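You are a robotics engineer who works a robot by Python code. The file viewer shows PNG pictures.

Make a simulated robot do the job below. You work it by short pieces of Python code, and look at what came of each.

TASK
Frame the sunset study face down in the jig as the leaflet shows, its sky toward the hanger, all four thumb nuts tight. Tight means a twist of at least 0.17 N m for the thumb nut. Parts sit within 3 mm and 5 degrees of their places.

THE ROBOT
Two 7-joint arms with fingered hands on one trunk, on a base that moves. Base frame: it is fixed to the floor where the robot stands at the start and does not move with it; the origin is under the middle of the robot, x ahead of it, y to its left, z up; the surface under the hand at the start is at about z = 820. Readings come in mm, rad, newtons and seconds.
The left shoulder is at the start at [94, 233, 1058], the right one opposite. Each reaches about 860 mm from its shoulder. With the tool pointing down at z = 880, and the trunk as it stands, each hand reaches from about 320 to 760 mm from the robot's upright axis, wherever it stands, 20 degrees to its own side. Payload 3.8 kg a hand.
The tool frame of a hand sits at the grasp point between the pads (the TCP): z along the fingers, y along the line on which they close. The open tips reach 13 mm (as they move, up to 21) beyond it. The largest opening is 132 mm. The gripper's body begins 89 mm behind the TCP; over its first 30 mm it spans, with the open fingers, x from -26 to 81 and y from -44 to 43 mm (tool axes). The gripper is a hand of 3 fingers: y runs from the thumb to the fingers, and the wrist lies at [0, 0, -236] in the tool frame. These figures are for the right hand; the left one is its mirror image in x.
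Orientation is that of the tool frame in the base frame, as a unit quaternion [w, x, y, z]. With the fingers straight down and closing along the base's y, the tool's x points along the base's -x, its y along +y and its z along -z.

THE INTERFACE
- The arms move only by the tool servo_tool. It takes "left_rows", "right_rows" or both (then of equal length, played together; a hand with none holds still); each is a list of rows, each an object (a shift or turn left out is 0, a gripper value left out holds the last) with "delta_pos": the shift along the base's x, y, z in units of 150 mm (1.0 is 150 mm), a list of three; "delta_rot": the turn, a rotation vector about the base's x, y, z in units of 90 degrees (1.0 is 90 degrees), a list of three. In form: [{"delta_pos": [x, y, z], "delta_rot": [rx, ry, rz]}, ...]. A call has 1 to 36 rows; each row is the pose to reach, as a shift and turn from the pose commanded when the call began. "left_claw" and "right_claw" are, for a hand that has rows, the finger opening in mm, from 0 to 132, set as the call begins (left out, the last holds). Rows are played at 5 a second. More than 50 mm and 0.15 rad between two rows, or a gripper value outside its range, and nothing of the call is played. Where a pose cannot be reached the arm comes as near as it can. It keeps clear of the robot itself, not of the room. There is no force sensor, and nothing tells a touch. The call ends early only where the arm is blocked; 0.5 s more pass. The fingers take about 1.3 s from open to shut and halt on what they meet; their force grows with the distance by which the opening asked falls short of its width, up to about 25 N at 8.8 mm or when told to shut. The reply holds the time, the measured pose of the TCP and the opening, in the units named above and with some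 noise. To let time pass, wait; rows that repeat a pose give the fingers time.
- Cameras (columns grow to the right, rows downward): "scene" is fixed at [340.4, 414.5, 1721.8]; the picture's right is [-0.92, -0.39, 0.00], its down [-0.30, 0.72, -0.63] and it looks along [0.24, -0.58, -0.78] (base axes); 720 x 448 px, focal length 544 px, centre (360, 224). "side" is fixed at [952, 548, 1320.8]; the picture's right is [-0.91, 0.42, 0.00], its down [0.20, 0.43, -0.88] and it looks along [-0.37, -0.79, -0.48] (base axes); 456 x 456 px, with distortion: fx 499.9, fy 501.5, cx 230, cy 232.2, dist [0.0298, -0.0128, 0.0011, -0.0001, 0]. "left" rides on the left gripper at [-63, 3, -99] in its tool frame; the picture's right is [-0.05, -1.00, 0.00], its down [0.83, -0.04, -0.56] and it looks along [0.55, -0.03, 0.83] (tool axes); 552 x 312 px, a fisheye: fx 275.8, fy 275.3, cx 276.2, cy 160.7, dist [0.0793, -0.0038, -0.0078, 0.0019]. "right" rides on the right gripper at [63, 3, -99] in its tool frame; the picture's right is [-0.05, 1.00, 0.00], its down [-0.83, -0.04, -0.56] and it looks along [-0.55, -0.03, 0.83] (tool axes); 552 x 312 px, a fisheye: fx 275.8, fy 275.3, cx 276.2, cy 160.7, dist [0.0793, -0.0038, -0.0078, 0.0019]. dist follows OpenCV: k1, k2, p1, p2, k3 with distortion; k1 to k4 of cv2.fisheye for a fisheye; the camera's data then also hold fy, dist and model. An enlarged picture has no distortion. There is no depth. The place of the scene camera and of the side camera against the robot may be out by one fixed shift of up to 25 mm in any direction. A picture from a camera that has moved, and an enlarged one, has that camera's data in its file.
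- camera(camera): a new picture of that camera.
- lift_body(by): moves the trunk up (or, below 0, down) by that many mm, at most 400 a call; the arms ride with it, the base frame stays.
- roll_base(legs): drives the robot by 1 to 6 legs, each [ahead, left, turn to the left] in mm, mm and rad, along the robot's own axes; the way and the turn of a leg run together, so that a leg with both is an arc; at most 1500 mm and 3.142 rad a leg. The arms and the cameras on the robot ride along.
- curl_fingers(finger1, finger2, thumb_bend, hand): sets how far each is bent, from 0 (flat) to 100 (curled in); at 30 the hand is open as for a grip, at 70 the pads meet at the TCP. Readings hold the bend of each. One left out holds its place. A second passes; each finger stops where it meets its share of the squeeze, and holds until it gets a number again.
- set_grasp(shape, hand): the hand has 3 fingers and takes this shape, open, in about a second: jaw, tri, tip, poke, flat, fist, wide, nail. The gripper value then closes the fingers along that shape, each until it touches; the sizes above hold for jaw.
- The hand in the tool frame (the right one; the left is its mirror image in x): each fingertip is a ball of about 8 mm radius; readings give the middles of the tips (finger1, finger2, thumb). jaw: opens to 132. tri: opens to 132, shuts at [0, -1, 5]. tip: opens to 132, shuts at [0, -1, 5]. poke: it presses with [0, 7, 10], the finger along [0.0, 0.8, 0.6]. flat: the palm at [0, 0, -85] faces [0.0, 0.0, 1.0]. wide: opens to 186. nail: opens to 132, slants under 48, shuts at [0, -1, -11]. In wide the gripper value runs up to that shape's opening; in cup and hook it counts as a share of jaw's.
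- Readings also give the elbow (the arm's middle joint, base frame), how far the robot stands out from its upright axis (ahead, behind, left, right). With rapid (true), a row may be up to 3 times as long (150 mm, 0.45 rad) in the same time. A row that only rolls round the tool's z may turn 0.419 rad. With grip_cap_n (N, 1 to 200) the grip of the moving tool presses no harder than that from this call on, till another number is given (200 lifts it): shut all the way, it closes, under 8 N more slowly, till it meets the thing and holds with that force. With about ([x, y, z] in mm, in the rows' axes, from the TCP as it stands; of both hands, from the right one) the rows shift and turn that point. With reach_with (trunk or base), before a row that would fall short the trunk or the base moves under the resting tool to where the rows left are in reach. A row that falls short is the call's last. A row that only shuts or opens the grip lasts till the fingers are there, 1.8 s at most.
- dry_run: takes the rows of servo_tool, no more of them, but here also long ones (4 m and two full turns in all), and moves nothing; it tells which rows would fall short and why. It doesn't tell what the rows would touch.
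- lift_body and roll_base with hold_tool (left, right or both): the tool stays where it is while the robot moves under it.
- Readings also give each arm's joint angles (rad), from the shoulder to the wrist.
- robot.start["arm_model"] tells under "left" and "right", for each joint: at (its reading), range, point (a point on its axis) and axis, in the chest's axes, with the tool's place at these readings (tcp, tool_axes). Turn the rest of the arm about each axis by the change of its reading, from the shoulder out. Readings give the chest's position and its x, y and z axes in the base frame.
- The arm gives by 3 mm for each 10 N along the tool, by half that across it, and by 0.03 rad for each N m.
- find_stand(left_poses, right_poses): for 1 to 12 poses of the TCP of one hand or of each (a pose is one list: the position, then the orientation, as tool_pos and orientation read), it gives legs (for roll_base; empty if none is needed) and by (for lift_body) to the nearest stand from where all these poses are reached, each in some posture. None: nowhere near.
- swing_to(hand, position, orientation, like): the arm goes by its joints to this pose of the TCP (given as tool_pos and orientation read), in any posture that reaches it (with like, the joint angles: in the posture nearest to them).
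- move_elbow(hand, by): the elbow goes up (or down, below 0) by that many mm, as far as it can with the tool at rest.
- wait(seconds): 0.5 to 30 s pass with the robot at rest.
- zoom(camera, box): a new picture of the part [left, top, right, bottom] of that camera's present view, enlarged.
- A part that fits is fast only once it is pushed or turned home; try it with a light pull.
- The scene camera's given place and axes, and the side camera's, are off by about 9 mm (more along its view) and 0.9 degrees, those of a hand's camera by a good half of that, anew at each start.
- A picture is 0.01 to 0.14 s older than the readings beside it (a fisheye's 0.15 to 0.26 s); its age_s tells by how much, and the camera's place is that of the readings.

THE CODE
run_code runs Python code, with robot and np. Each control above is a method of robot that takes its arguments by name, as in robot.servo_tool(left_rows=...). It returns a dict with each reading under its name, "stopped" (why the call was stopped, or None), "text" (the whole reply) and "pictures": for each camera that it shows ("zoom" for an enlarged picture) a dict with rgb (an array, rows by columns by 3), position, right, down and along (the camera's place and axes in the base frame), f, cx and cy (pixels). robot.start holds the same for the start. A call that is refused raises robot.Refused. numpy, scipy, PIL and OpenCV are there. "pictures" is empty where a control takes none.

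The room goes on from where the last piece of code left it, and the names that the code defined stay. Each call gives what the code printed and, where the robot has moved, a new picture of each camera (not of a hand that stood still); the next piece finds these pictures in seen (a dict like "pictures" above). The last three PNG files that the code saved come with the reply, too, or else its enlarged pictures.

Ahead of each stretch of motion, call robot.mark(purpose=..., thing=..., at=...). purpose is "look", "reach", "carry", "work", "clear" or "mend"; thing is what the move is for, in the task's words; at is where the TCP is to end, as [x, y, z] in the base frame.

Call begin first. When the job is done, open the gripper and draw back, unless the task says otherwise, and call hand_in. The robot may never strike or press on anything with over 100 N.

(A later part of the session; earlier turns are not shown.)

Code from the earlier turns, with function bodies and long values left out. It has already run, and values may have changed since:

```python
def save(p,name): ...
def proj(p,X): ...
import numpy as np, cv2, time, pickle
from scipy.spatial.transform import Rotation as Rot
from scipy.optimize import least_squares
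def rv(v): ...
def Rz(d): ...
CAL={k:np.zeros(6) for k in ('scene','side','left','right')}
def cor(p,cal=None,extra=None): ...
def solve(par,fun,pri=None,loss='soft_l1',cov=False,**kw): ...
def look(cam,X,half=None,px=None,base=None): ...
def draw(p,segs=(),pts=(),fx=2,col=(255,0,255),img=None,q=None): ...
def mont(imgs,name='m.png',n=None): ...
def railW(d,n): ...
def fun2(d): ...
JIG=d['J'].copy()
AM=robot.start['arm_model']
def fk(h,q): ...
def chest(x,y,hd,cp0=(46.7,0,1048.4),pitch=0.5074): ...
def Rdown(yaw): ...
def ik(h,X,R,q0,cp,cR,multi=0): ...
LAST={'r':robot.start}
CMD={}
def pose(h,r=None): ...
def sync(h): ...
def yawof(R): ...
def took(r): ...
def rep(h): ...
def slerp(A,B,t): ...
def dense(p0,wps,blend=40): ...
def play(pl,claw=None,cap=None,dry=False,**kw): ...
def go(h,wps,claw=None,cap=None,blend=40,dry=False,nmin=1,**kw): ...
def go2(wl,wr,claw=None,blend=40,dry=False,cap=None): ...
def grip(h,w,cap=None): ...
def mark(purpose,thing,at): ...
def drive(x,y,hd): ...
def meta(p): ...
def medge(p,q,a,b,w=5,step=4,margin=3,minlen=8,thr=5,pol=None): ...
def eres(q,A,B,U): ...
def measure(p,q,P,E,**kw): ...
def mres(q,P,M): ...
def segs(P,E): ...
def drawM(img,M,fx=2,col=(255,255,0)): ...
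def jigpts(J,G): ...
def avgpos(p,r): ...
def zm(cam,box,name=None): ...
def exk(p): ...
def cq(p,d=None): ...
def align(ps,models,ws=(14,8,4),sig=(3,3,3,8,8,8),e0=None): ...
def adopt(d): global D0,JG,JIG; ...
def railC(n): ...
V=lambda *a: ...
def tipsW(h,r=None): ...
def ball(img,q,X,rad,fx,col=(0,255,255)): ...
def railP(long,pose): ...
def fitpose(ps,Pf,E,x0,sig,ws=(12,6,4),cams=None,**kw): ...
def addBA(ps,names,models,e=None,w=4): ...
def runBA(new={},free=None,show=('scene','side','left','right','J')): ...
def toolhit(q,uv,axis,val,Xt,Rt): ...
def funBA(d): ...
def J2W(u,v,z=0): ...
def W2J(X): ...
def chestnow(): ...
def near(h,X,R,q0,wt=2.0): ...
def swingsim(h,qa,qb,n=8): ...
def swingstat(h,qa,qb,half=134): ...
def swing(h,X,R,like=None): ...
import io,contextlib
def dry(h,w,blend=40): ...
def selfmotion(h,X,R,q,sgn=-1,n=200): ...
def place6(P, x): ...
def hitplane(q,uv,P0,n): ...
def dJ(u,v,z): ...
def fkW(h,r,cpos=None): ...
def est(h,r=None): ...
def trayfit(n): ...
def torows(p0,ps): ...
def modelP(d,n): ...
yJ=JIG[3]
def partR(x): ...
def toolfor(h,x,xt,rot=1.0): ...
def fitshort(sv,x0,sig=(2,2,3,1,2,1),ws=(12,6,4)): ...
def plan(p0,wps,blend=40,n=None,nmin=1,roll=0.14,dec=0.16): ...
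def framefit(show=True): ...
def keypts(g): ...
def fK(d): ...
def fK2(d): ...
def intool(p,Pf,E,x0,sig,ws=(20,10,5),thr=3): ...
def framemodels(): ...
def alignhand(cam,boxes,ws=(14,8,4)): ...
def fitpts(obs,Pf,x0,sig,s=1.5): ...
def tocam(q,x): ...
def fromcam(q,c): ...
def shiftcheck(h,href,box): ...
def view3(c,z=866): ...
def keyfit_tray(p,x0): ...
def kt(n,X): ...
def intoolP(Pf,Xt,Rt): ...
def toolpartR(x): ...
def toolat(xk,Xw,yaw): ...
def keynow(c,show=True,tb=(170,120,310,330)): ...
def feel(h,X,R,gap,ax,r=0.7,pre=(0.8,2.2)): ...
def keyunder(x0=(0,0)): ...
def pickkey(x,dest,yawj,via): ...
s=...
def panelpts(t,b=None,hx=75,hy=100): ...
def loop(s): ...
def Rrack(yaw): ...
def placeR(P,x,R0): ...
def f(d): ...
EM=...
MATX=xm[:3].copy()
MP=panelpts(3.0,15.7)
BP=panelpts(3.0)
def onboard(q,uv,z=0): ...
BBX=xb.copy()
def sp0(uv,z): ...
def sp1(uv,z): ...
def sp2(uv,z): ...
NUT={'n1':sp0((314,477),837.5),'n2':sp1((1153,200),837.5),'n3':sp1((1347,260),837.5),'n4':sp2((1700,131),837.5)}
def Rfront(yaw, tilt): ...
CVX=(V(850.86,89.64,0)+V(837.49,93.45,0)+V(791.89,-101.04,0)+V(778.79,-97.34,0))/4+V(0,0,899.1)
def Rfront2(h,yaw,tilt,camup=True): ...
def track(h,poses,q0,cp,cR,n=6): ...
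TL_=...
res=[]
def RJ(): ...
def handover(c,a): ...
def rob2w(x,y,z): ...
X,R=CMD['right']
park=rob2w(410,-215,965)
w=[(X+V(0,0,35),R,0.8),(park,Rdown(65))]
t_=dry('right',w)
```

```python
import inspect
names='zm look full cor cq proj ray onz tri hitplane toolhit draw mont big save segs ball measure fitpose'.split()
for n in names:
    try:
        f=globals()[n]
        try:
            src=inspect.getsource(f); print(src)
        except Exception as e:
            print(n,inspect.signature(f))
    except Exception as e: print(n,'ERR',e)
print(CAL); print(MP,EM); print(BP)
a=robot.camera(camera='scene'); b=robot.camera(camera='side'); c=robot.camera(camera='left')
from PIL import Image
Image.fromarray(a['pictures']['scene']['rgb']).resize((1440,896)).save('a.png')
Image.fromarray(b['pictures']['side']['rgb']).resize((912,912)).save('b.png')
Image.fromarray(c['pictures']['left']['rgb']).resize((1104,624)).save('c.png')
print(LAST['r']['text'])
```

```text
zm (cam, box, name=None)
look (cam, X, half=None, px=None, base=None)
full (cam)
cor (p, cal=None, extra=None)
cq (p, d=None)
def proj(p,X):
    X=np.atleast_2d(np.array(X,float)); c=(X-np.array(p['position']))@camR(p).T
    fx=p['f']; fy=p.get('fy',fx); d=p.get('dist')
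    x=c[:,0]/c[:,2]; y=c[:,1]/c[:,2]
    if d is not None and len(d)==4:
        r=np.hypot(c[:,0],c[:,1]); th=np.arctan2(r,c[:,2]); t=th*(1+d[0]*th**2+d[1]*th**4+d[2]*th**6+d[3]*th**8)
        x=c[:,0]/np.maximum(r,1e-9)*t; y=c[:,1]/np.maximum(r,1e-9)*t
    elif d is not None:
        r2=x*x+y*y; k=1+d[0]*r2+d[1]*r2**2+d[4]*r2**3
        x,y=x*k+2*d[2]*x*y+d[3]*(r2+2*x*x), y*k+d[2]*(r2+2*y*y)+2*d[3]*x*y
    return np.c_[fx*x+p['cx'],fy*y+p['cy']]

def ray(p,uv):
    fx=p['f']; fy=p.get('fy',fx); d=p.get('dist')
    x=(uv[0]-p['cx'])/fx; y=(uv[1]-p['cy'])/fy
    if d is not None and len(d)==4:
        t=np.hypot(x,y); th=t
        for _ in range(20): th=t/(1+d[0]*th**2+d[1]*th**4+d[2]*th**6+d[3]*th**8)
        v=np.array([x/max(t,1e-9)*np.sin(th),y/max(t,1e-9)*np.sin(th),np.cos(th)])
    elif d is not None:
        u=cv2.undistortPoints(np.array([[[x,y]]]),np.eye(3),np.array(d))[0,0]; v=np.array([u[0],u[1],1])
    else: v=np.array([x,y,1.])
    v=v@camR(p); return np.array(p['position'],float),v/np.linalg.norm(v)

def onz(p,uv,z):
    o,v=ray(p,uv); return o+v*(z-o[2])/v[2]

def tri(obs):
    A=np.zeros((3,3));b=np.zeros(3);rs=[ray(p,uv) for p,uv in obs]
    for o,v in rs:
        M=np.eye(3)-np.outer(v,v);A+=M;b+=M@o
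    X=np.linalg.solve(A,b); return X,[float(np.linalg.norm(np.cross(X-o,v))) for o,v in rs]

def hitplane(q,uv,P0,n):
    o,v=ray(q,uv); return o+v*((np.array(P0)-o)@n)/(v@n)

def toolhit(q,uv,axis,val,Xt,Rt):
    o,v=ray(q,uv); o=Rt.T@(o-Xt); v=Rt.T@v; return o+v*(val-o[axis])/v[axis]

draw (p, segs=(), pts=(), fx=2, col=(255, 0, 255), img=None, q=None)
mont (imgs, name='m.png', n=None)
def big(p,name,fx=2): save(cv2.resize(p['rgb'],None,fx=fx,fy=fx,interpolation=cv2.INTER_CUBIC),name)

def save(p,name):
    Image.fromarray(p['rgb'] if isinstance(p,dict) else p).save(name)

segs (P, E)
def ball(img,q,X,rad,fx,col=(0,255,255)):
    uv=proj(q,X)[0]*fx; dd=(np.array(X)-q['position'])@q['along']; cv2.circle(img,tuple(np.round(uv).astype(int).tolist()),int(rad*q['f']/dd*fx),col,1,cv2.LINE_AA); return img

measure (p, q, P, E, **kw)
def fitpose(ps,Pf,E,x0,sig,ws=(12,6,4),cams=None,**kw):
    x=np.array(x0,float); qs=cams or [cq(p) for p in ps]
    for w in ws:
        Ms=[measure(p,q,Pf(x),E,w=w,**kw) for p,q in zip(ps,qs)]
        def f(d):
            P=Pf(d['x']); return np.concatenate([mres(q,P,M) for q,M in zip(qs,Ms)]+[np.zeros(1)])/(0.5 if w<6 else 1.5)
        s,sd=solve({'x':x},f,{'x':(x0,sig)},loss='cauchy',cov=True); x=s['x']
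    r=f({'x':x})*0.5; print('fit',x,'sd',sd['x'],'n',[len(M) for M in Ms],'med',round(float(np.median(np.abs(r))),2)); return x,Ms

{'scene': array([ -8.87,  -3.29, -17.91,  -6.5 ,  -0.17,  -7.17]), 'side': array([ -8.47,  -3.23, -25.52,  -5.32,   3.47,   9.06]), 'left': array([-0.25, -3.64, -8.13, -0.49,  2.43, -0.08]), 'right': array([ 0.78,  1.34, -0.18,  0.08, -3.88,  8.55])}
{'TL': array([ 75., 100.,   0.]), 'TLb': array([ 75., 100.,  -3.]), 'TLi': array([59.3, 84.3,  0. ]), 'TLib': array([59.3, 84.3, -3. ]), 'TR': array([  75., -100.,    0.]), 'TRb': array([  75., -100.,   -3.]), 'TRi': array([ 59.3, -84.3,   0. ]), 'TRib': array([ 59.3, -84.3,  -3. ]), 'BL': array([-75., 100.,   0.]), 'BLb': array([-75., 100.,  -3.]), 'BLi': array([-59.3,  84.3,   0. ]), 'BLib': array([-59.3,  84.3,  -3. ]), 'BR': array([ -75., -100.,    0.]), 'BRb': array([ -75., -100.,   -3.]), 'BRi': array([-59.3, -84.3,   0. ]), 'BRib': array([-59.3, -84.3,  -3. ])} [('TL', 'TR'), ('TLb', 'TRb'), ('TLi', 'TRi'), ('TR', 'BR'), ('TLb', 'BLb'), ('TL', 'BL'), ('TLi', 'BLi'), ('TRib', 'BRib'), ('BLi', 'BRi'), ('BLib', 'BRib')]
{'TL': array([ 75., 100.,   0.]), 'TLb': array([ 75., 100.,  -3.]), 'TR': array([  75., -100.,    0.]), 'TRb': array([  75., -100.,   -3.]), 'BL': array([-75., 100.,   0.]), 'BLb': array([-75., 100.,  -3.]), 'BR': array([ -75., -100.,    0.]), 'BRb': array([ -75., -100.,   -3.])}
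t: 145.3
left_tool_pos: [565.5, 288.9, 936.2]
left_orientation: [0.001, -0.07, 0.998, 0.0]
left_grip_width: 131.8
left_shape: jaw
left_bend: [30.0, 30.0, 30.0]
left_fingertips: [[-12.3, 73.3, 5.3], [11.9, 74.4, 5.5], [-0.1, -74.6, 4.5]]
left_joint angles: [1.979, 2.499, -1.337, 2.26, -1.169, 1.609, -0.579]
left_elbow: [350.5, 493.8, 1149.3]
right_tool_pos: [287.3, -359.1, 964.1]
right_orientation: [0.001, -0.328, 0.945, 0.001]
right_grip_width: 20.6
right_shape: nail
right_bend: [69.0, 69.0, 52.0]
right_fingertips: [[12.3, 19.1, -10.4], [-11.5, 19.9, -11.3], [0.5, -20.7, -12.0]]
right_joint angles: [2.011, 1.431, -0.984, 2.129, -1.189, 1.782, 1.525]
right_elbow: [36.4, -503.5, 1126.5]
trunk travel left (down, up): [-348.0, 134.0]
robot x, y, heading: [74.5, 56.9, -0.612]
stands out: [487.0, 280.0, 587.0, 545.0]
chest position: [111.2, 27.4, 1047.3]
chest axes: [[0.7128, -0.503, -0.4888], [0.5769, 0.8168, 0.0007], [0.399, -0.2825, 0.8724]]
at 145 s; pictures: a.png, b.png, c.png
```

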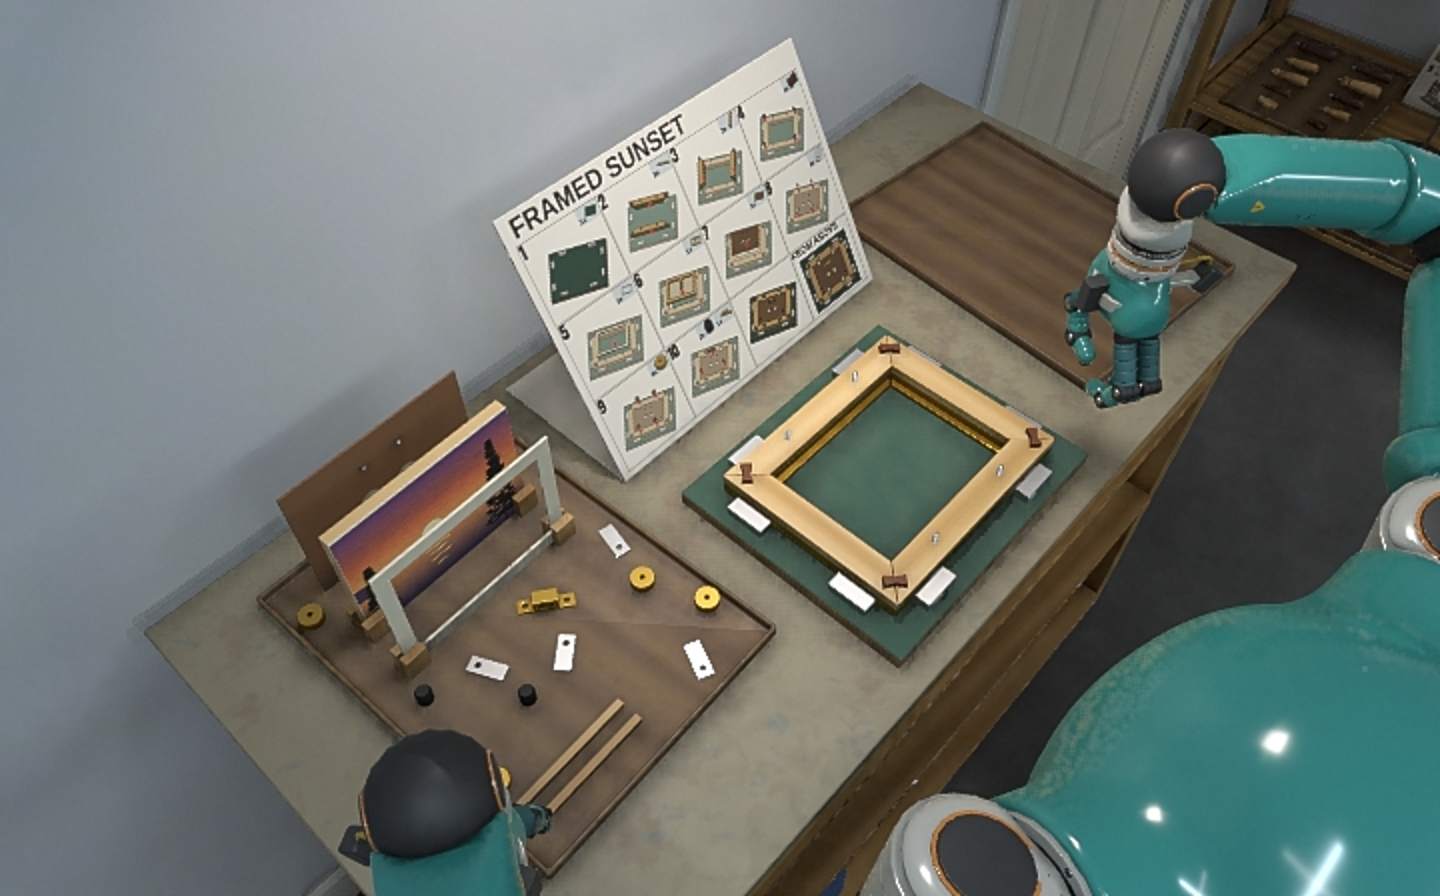

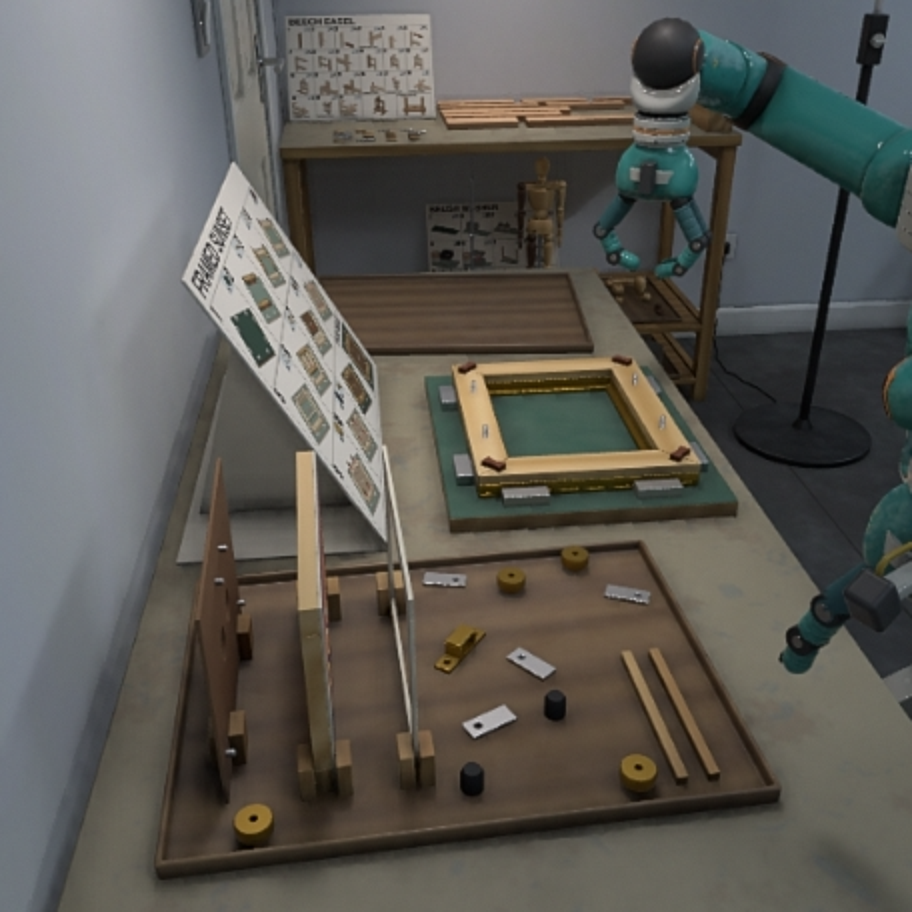

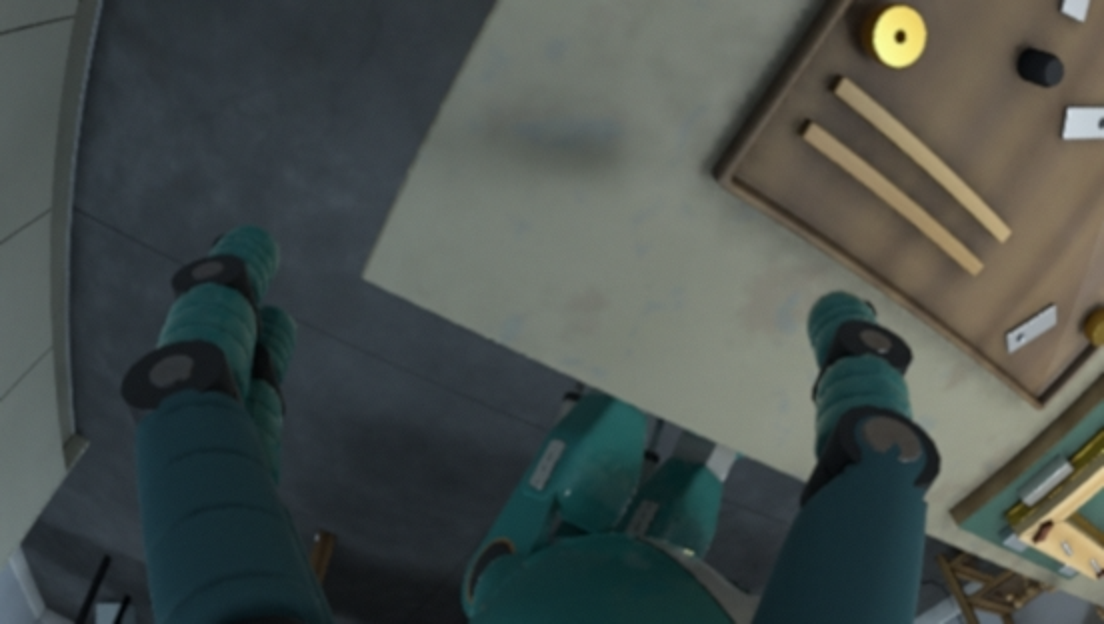

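```python
a=zm('scene',[285,115,375,230]); b=zm('scene',[355,70,445,185])
save(a,'a.png'); save(b,'b.png')
ps=[look('scene',MATX,half=125),look('side',MATX,half=125)]
R0=Rrack(-17.1)
x,Ms=fitpose(ps,lambda x:placeR(MP,x,R0),EM,np.r_[MATX,0,0,0],[3,3,3,2,2,2],ws=(8,5,3))
mont([draw(p,segs(placeR(MP,x,R0),EM),fx=1.3) for p in ps],'c.png')
print(MATX)
```

```text
fit [755.9   14.41 899.05  -0.02   0.01   0.03] sd [0.08 0.13 0.19 0.05 0.06 0.11] n [10, 9] med 0.13
[755.96  14.53 899.08]
at 145 s; pictures: a.png, b.png, c.png
```

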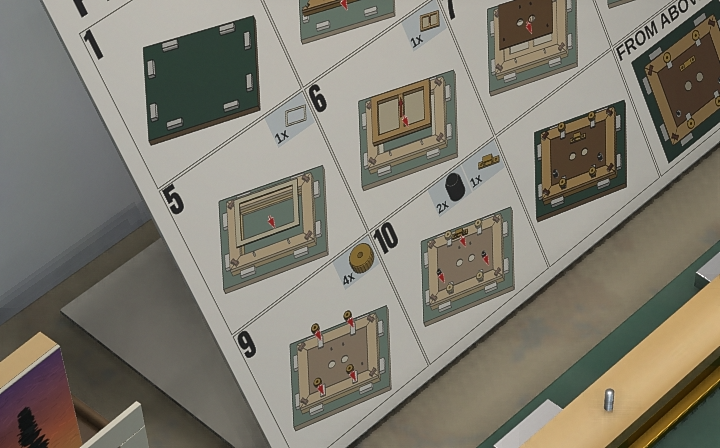

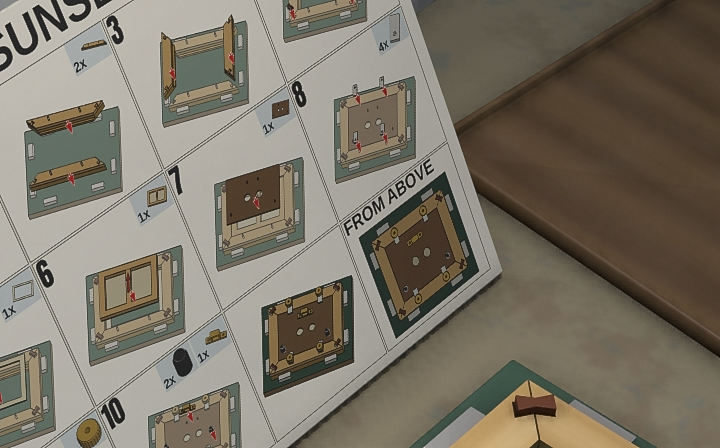

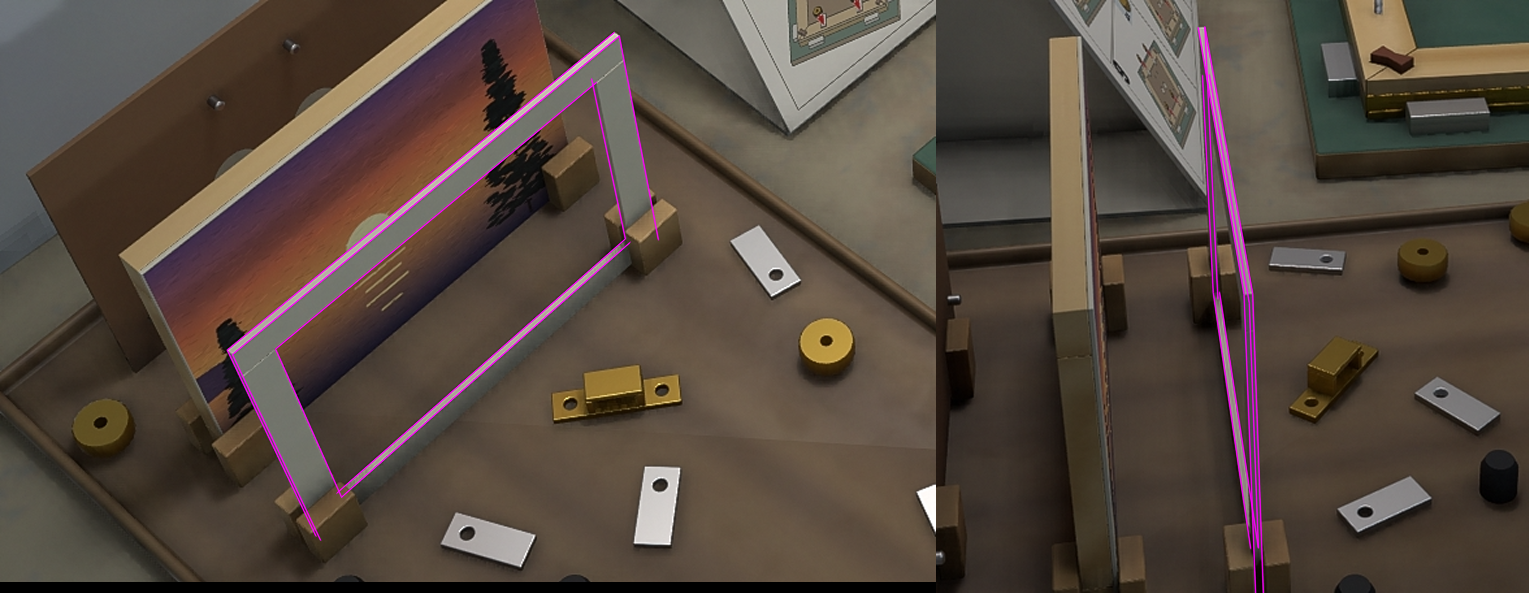

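```python
MATX=x[:3].copy()
ur=Rz(-17.1)@V(1,0,0); vr=Rz(-17.1)@V(0,1,0); up=V(0,0,1)
Rg=Rfront(-17.1,30)
Mc=MATX+1.5*ur
Xg=Mc-Rg@V(0,0,1.5)
Rp=Rfront(yJ,120)
W=[(Xg-70*ur+20*up,Rg),(Xg,Rg),(Xg+42*up,Rg),(J2W(110,310,955),Rfront(-18,55)),(J2W(0,0,900),Rp),(J2W(0,0,855),Rp)]
print(dry('left',W))
cp,cR=chestnow()
for o in track('left',[CMD['left']]+W,LAST['r']['left_joint angles'],cp,cR): print(o)
print(AM['left']['range'])
a=zm('side',[370,250,456,350]); b=zm('left',[40,90,190,260]); c=zm('left',[370,120,520,290])
mont([a['rgb'],b['rgb'],c['rgb']],'a.png')
```

```text
left hand would fall short: row 5, 6, 7, 8, 17, 18, 19, 20, 21, 22, 23, 24, 25, 26, 27 (row 5: joint 2, 4 at its end (1 is at the shoulder); short by 10.0 mm and 0.052 ra
(np.float64(-0.16), [-0.12, 2.18, 0.48, 2.47, -2.57, 1.24, 0.44], [517.0, 353.0, 1187.0])
(np.float64(0.1), [-0.55, 2.21, 0.82, 2.2, -2.63, 1.1, 0.36], [537.0, 335.0, 1162.0])
(np.float64(0.25), [-0.46, 2.14, 0.88, 2.2, -2.49, 1.12, 0.2], [529.0, 353.0, 1165.0])
(np.float64(0.3), [-0.47, 2.24, 1.22, 2.16, -1.76, 1.32, -0.07], [532.0, 322.0, 1185.0])
(np.float64(-3.62), [-0.89, 2.57, 1.57, 1.79, -0.81, 1.22, -0.25], [566.0, 216.0, 1144.0])
(np.float64(-3.7), [-0.97, 2.57, 1.57, 1.82, -0.88, 1.16, -0.26], [571.0, 218.0, 1128.0])
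[[-1.15192, 2.96706], [-0.40143, 2.56563], [-2.56563, 2.56563], [0.03491, 2.51327], [-2.86234, 2.86234], [-2.00713, 2.00713], [-3.00197, 3.00197]]
at 145 s; pictures: scene, side, a.png
```

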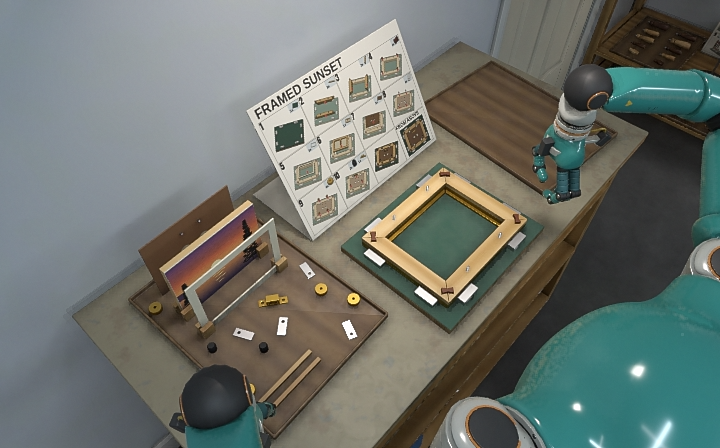

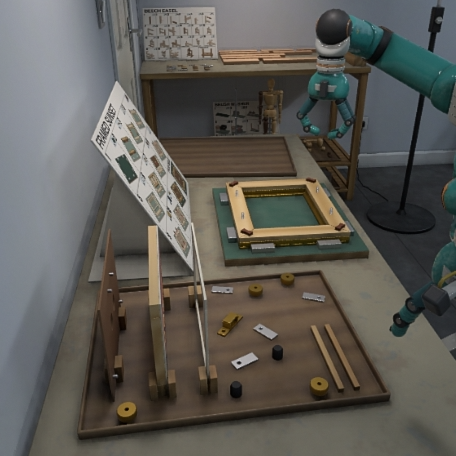

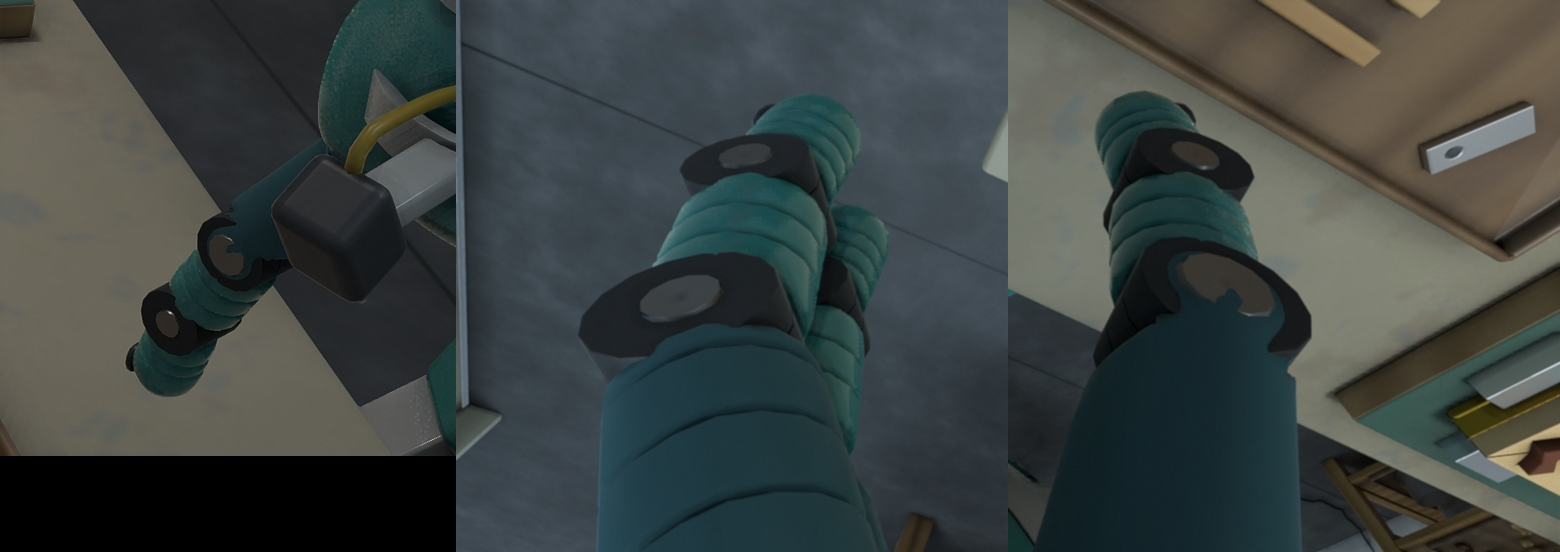

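```python
with contextlib.redirect_stdout(io.StringIO()): r=go('left',W,dry=True)
print(r['text'][:1200])
lo,hi=np.array(AM['left']['range']).T
def sols(h,X,R,cp,cR,n=40,seed=0):
    rng=np.random.default_rng(seed); lo,hi=np.array(AM[h]['range']).T; Xc=cR.T@(np.array(X)-cp); Rc=cR.T@R; out=[]
    def f(q):
        t,Rr,_,_=fk(h,q); return np.r_[t-Xc,300*Rot.from_matrix(Rr@Rc.T).as_rotvec()]
    for k in range(n):
        s=least_squares(f,lo+(hi-lo)*rng.uniform(.05,.95,7),bounds=(lo,hi),max_nfev=40)
        if np.linalg.norm(s.fun)<0.5: out.append((min((s.x-lo).min(),(hi-s.x).min()),s.x,cR@fk(h,s.x)[3][3]+cp))
    return out
for k in (0,1,4):
    print(k)
    S=sols('left',*W[k],cp,cR,n=50)
    for m,q,el in sorted(S,key=lambda s:s[1][0]):
        if q[5]>0 and m>0.03: print(round(m,2),np.round(q,2),el.round())
```

```text
left hand would fall short: row 5, 6, 7, 8, 17, 18, 19, 20, 21, 22, 23, 24, 25, 26, 27 (row 5: joint 2, 4 at its end (1 is at the shoulder); short by 10.0 mm and 0.052 rad; another posture of the arm reaches the last pose; with reach_with the robot looks for a place from which the rows are in reach)
left fingertips at the last pose, as now bent (base frame): [[479.0, -204.0, 844.0], [460.0, -197.0, 856.0], [420.0, -341.0, 851.0]]
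0
0.06 [-0.45  2.09  0.83  2.46 -2.59  1.3   0.34] [ 524.  367. 1158.]
0.04 [-0.18  2.16  0.55  2.47 -2.58  1.26  0.42] [ 519.  357. 1180.]
0.03 [ 0.    2.27  0.32  2.48 -2.58  1.19  0.53] [ 510.  338. 1211.]
1
0.23 [-0.25  2.34  0.45  2.21 -2.63  1.02  0.54] [ 528.  307. 1203.]
0.16 [-0.19  2.4   0.36  2.21 -2.64  0.98  0.62] [ 522.  294. 1218.]
0.16 [-0.19  2.41  0.35  2.22 -2.64  0.98  0.62] [ 522.  293. 1219.]
0.17 [ 0.91  1.44 -0.36  2.29 -2.69  1.43 -0.21] [551. 372. 990.]
0.18 [ 0.93  1.46 -0.39  2.29 -2.69  1.41 -0.18] [552. 373. 998.]
0.2 [ 1.07  1.57 -0.59  2.3  -2.67  1.36 -0.06] [ 555.  373. 1035.]
0.2 [ 1.11  1.59 -0.65  2.3  -2.66  1.34 -0.04] [ 555.  372. 1043.]
0.2 [ 1.12  1.59 -0.65  2.3  -2.66  1.34 -0.04] [ 556.  372. 1043.]
0.2 [ 1.2   1.62 -0.76  2.31 -2.66  1.32  0.  ] [ 556.  371. 1056.]
0.15 [ 2.25  1.69 -1.98  2.32 -2.71  1.19  0.28] [ 555.  348. 1139.]
0.15 [ 2.25  1.69 -1.98  2.32 -2.71  1.19  0.28] [ 555.  348. 1139.]
0.03 [ 2.56 -0.23  2.35  2.31  2.77  1.04  2.97] [ 360. -116. 1132.]
0.08 [ 2.6  -0.19  2.4   2.31  2.78  1.02  2.91] [ 364. -111. 1147.]
4
0.05 [ 2.    0.41 -0.95  0.98 -1.3   1.96 -0.18] [ 529.  -21. 1040.]
0.07 [ 2.01  0.42 -0.98  0.98 -1.27  1.94 -0.18] [ 530.  -20. 1044.]
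0.41 [ 2.38  0.49 -1.84  0.99 -0.55  1.6  -0.45] [ 514.  -18. 1148.]
0.41 [ 2.52  0.42 -2.16  0.98 -0.26  1.53 -0.61] [ 489.  -30. 1178.]
0.08 [ 2.63 -0.29  2.47  0.98  1.28  1.93 -1.29] [ 331. -120. 1137.]
at 145 s; pictures: scene, side
```

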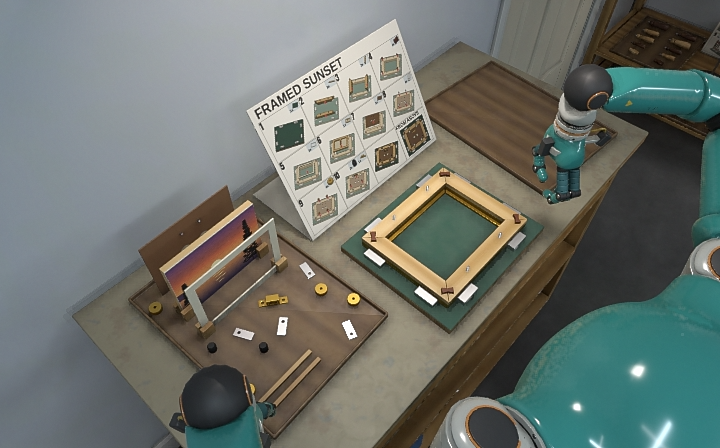

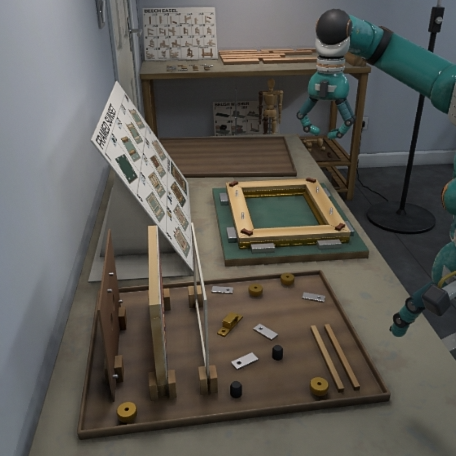

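```python
def dryt(h,w,blend=40):
    with contextlib.redirect_stdout(io.StringIO()): r=go(h,w,dry=True,blend=blend)
    return r['text'].split('\n')[0][:260]
for tilt in (30,35):
  Rg=Rfront(-17.1,tilt); Xg=Mc-Rg@V(0,0,1.5); Rp=Rfront(yJ,90+tilt)
  for name,pre in (('a',[(V(670,150,945),Rfront(-8,70))]),('b',[(V(660,90,925),Rfront(-12,70))]),('c',[(V(690,60,915),Rfront(-15,60))]),('d',[])):
    W=pre+[(Xg-40*ur+5*up,Rg),(Xg,Rg),(Xg+42*up,Rg),(J2W(140,320,955),Rfront(-18,55)),(J2W(0,0,900),Rp),(J2W(0,0,855),Rp)]
    print(tilt,name,dryt('left',W))
```

```text
30 a every row is in reach
30 b every row is in reach
30 c every row is in reach
30 d every row is in reach
35 a every row is in reach
35 b every row is in reach
35 c every row is in reach
35 d every row is in reach
at 145 s; pictures: scene, side
```

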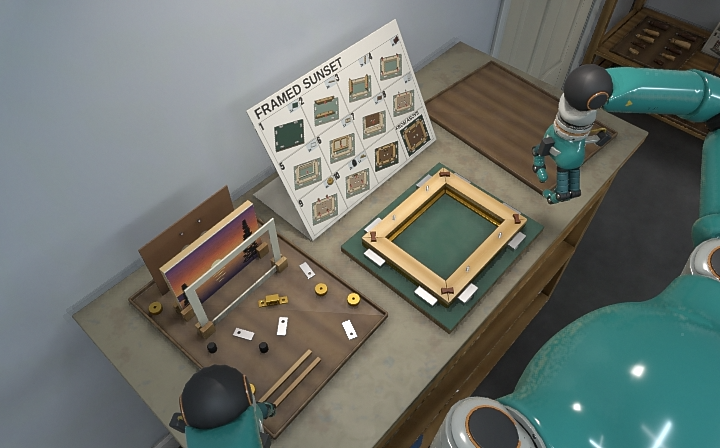

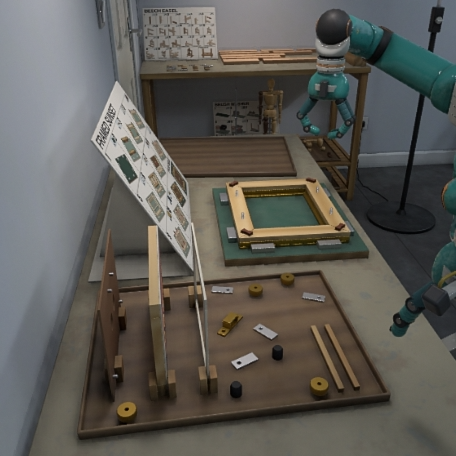

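```python
Rg=Rfront(-17.1,30); Xg=Mc-Rg@V(0,0,1.5); Rp=Rfront(yJ,120)
mark('reach','mat',Xg)
r=took(robot.set_grasp(shape='wide',hand='left'))
print(r['left_fingertips'],r['left_grip_width'],r['left_bend'])
r=go('left',[(V(655,110,922),Rfront(-10,62)),(Xg-38*ur+4*up,Rg)],claw=122)
print(r['left_fingertips'],r['left_grip_width'],r['left_bend'],r['left_joint angles'])
```

```text
[[-12.4, 102.2, -11.8], [12.2, 102.2, -12.5], [0.0, -102.1, -16.1]] 185.7 [2.0, 2.0, 0.0]
[[-11.3, 68.5, 5.1], [12.0, 68.4, 5.3], [-0.2, -70.8, 4.4]] 121.4 [33.0, 33.0, 33.0] [1.775, 1.742, -1.414, 2.468, -2.677, 1.344, 0.211]
at 149 s; pictures: scene, left, side
```

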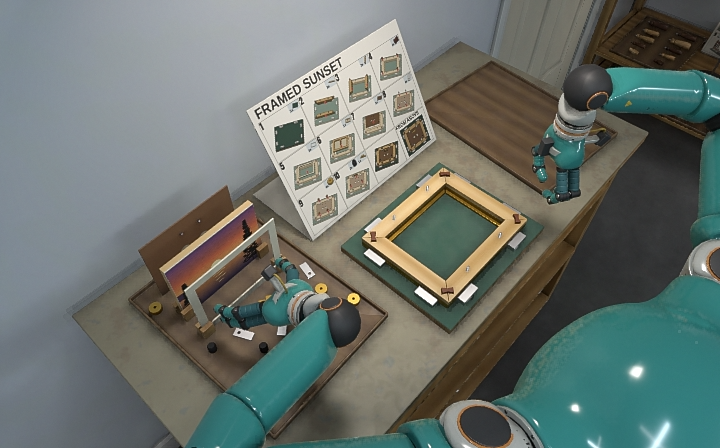

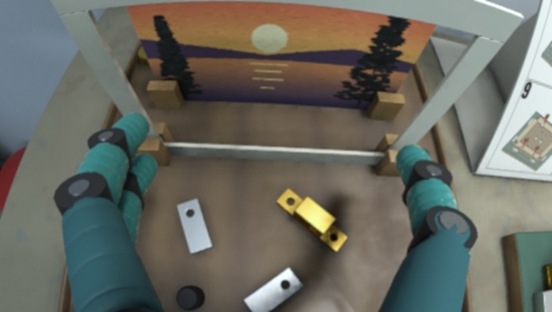

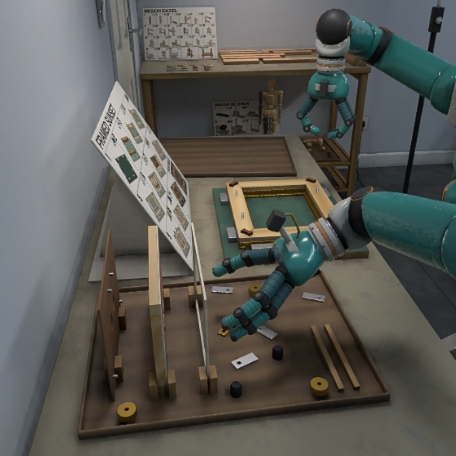

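```python
T=tipsW('left'); print(T, LAST['r']['left_tool_pos'],CMD['left'][0])
ims=[]
for cam in ('side','scene'):
    for t in (T[:2].mean(0),T[2]):
        p=look(cam,t,half=45); im=draw(p,segs(placeR(MP,np.r_[MATX,0,0,0],R0),EM),fx=1)
        for tt in T: ball(im,cq(p),tt,8,1)
        ims.append(im)
mont(ims,'a.png',n=2)
pl=[zm('left',[40,0,300,200]),zm('left',[280,0,540,200])]
PM=placeR(MP,np.r_[MATX,0,0,0],R0)
EML=[('TLi','TRi'),('TL','BL'),('TLi','BLi'),('TRi','BRi'),('TLib','BLib'),('TRib','BRib'),('TR','BR'),('BLi','BRi'),('BLib','BRib'),('BL','BR')]
ims=[draw(p,segs(PM,EML),fx=1.5) for p in pl]
for p,im in zip(pl,ims):
    for tt in T: ball(im,cq(p),tt,8,1.5)
mont(ims,'b.png')
```

```text
[[749.09  88.68 911.17]
 [738.11  91.96 890.88]
 [702.6  -42.76 901.65]] [719.5, 26.1, 903.8] [719.78  25.53 903.8 ]
at 149 s; pictures: a.png, b.png
```

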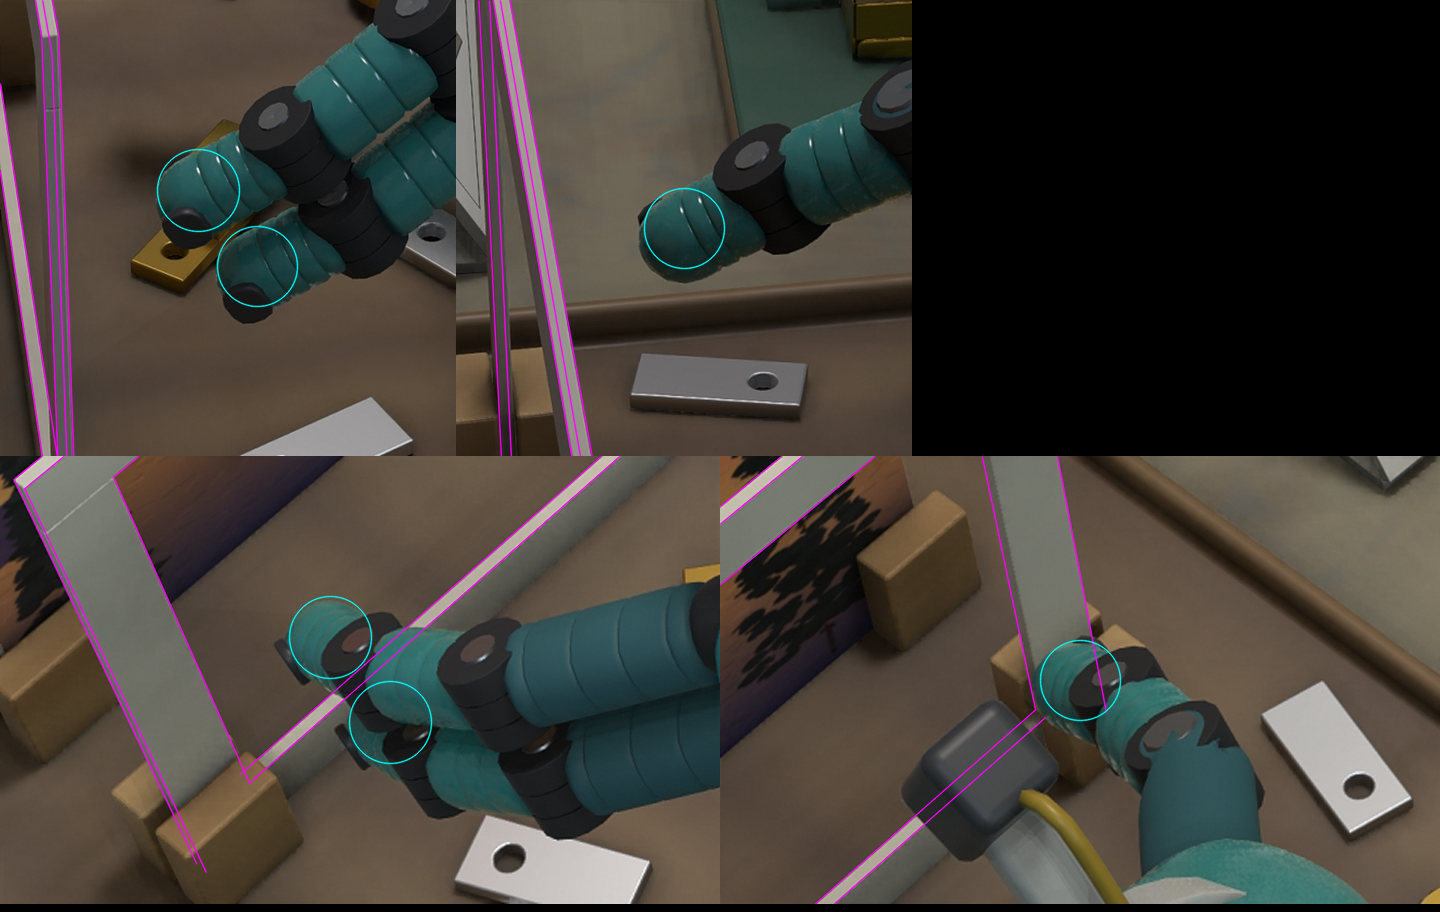

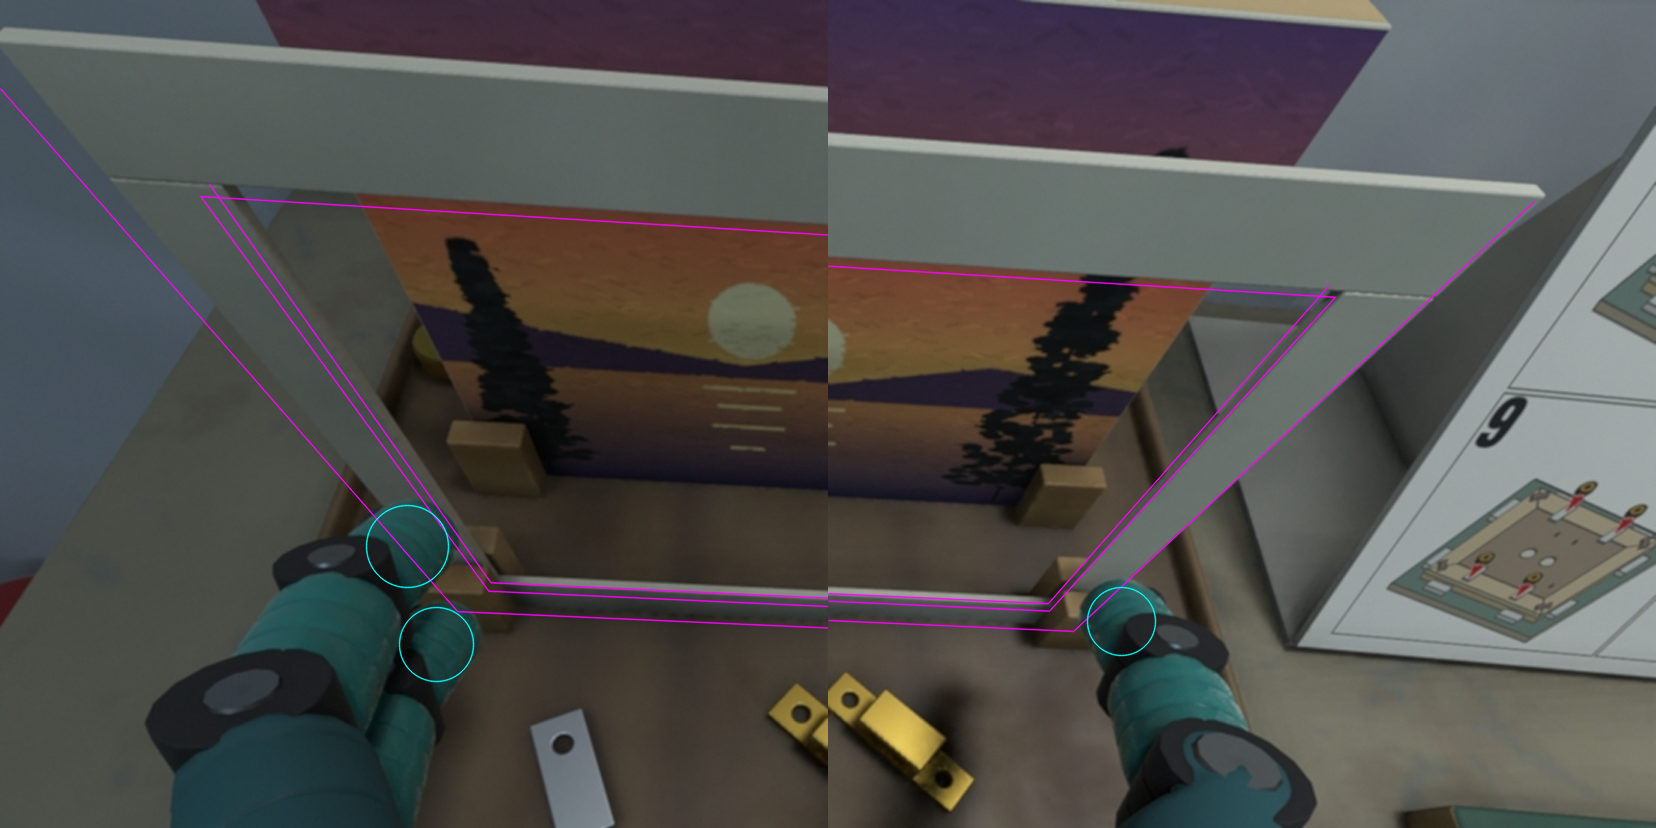

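```python
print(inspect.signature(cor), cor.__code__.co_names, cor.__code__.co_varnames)
def fitcal(ps,models,cal0,sig=(4,4,4,8,8,8),ws=(24,12,6,4)):
    c=np.array(cal0,float)
    for w in ws:
        Ms=[[measure(p,cor(p,c),P,E,w=w) for P,E in models] for p in ps]
        def f(d): return np.concatenate([mres(cor(p,d['c']),P,M) for p,MM in zip(ps,Ms) for (P,E),M in zip(models,MM) if M]+[np.zeros(1)])/(0.5 if w<6 else 1.5)
        s,sd=solve({'c':c},f,{'c':(np.zeros(6),sig)},loss='cauchy',cov=True); c=s['c']
    r=f({'c':c})*.5; print('cal',c,'sd',sd['c'],len(r),np.median(np.abs(r))); return c,Ms
# hand-picked corners first
obs=[(pl[0],{'TL':(1,43),'TLi':(221,185),'BLi':(500,583)},0),(pl[1],{'TR':(1545,196),'TRi':(1343,291)},828)]
def f(d): return np.concatenate([(proj(cor(p,d['c']),[PM[k] for k in ob])*1.5-np.array(list(ob.values()))+V(o,0)).ravel()/2 for p,ob,o in obs])
s=solve({'c':np.zeros(6)},f,{'c':(np.zeros(6),[3,3,3,8,8,8])}); print(s,f(s)*2)
EML=[('TL','TR'),('TLb','TRb'),('TLi','TRi'),('TL','BL'),('TLib','BLib'),('TRib','BRib'),('TR','BR'),('BLi','BRi'),('BLib','BRib'),('TLi','BLi'),('TRi','BRi')]
c,Ms=fitcal(pl,[(PM,EML)],s['c'],ws=(6,4,3))
ims=[draw(p,segs(PM,EML),fx=1.5,q=cor(p,c)) for p in pl]
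for p,im in zip(pl,ims):
    for tt in T: ball(im,cor(p,c),tt,8,1.5)
mont(ims,'b.png')
```

```text
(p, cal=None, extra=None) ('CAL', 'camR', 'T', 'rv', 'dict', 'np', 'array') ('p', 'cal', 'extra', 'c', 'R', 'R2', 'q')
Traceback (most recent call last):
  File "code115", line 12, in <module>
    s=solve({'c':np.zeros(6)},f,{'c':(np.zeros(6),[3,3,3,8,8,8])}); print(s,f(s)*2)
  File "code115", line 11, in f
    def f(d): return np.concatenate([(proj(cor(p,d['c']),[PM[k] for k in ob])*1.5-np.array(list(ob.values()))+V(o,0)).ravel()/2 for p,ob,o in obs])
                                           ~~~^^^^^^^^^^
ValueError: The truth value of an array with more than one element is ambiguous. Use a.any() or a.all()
at 149 s; pictures: none, as the robot has not moved
```

```python
def corc(p,c): return cor(p,{p['cam']:np.array(c)})
def fitcal(ps,models,cal0,sig=(4,4,4,8,8,8),ws=(24,12,6,4)):
    c=np.array(cal0,float)
    for w in ws:
        Ms=[[measure(p,corc(p,c),P,E,w=w) for P,E in models] for p in ps]
        def f(d): return np.concatenate([mres(corc(p,d['c']),P,M) for p,MM in zip(ps,Ms) for (P,E),M in zip(models,MM) if M]+[np.zeros(1)])/(0.5 if w<6 else 1.5)
        s,sd=solve({'c':c},f,{'c':(np.zeros(6),sig)},loss='cauchy',cov=True); c=s['c']
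    r=f({'c':c})*.5; print('cal',c,'sd',sd['c'],len(r),np.median(np.abs(r))); return c,Ms
def f(d): return np.concatenate([(proj(corc(p,d['c']),[PM[k] for k in ob])*1.5-np.array(list(ob.values()))+V(o,0)).ravel()/2 for p,ob,o in obs])
s=solve({'c':np.zeros(6)},f,{'c':(np.zeros(6),[3,3,3,8,8,8])}); print(s,f(s)*2)
EML=[('TL','TR'),('TLb','TRb'),('TLi','TRi'),('TL','BL'),('TLib','BLib'),('TRib','BRib'),('TR','BR'),('BLi','BRi'),('BLib','BRib'),('TLi','BLi'),('TRi','BRi')]
c,Ms=fitcal(pl,[(PM,EML)],s['c'],ws=(6,4,3))
ims=[draw(p,segs(PM,EML),fx=1.5,q=corc(p,c)) for p in pl]
for p,im in zip(pl,ims):
    for tt in T: ball(im,corc(p,c),tt,8,1.5)
mont(ims,'b.png')
```

```text
{'c': array([-0.95, -1.59, -8.97,  0.68, -4.05, -8.26])} [-0.56 -0.    1.11  0.31 -2.59  0.34 -0.59 -0.74  1.24  0.16]
cal [-2.62 -2.39 -8.86 -5.31  4.38 -3.69] sd [0.48 0.14 0.07 0.98 1.86 1.47] 31 0.1424293014164313
at 149 s; pictures: b.png
```

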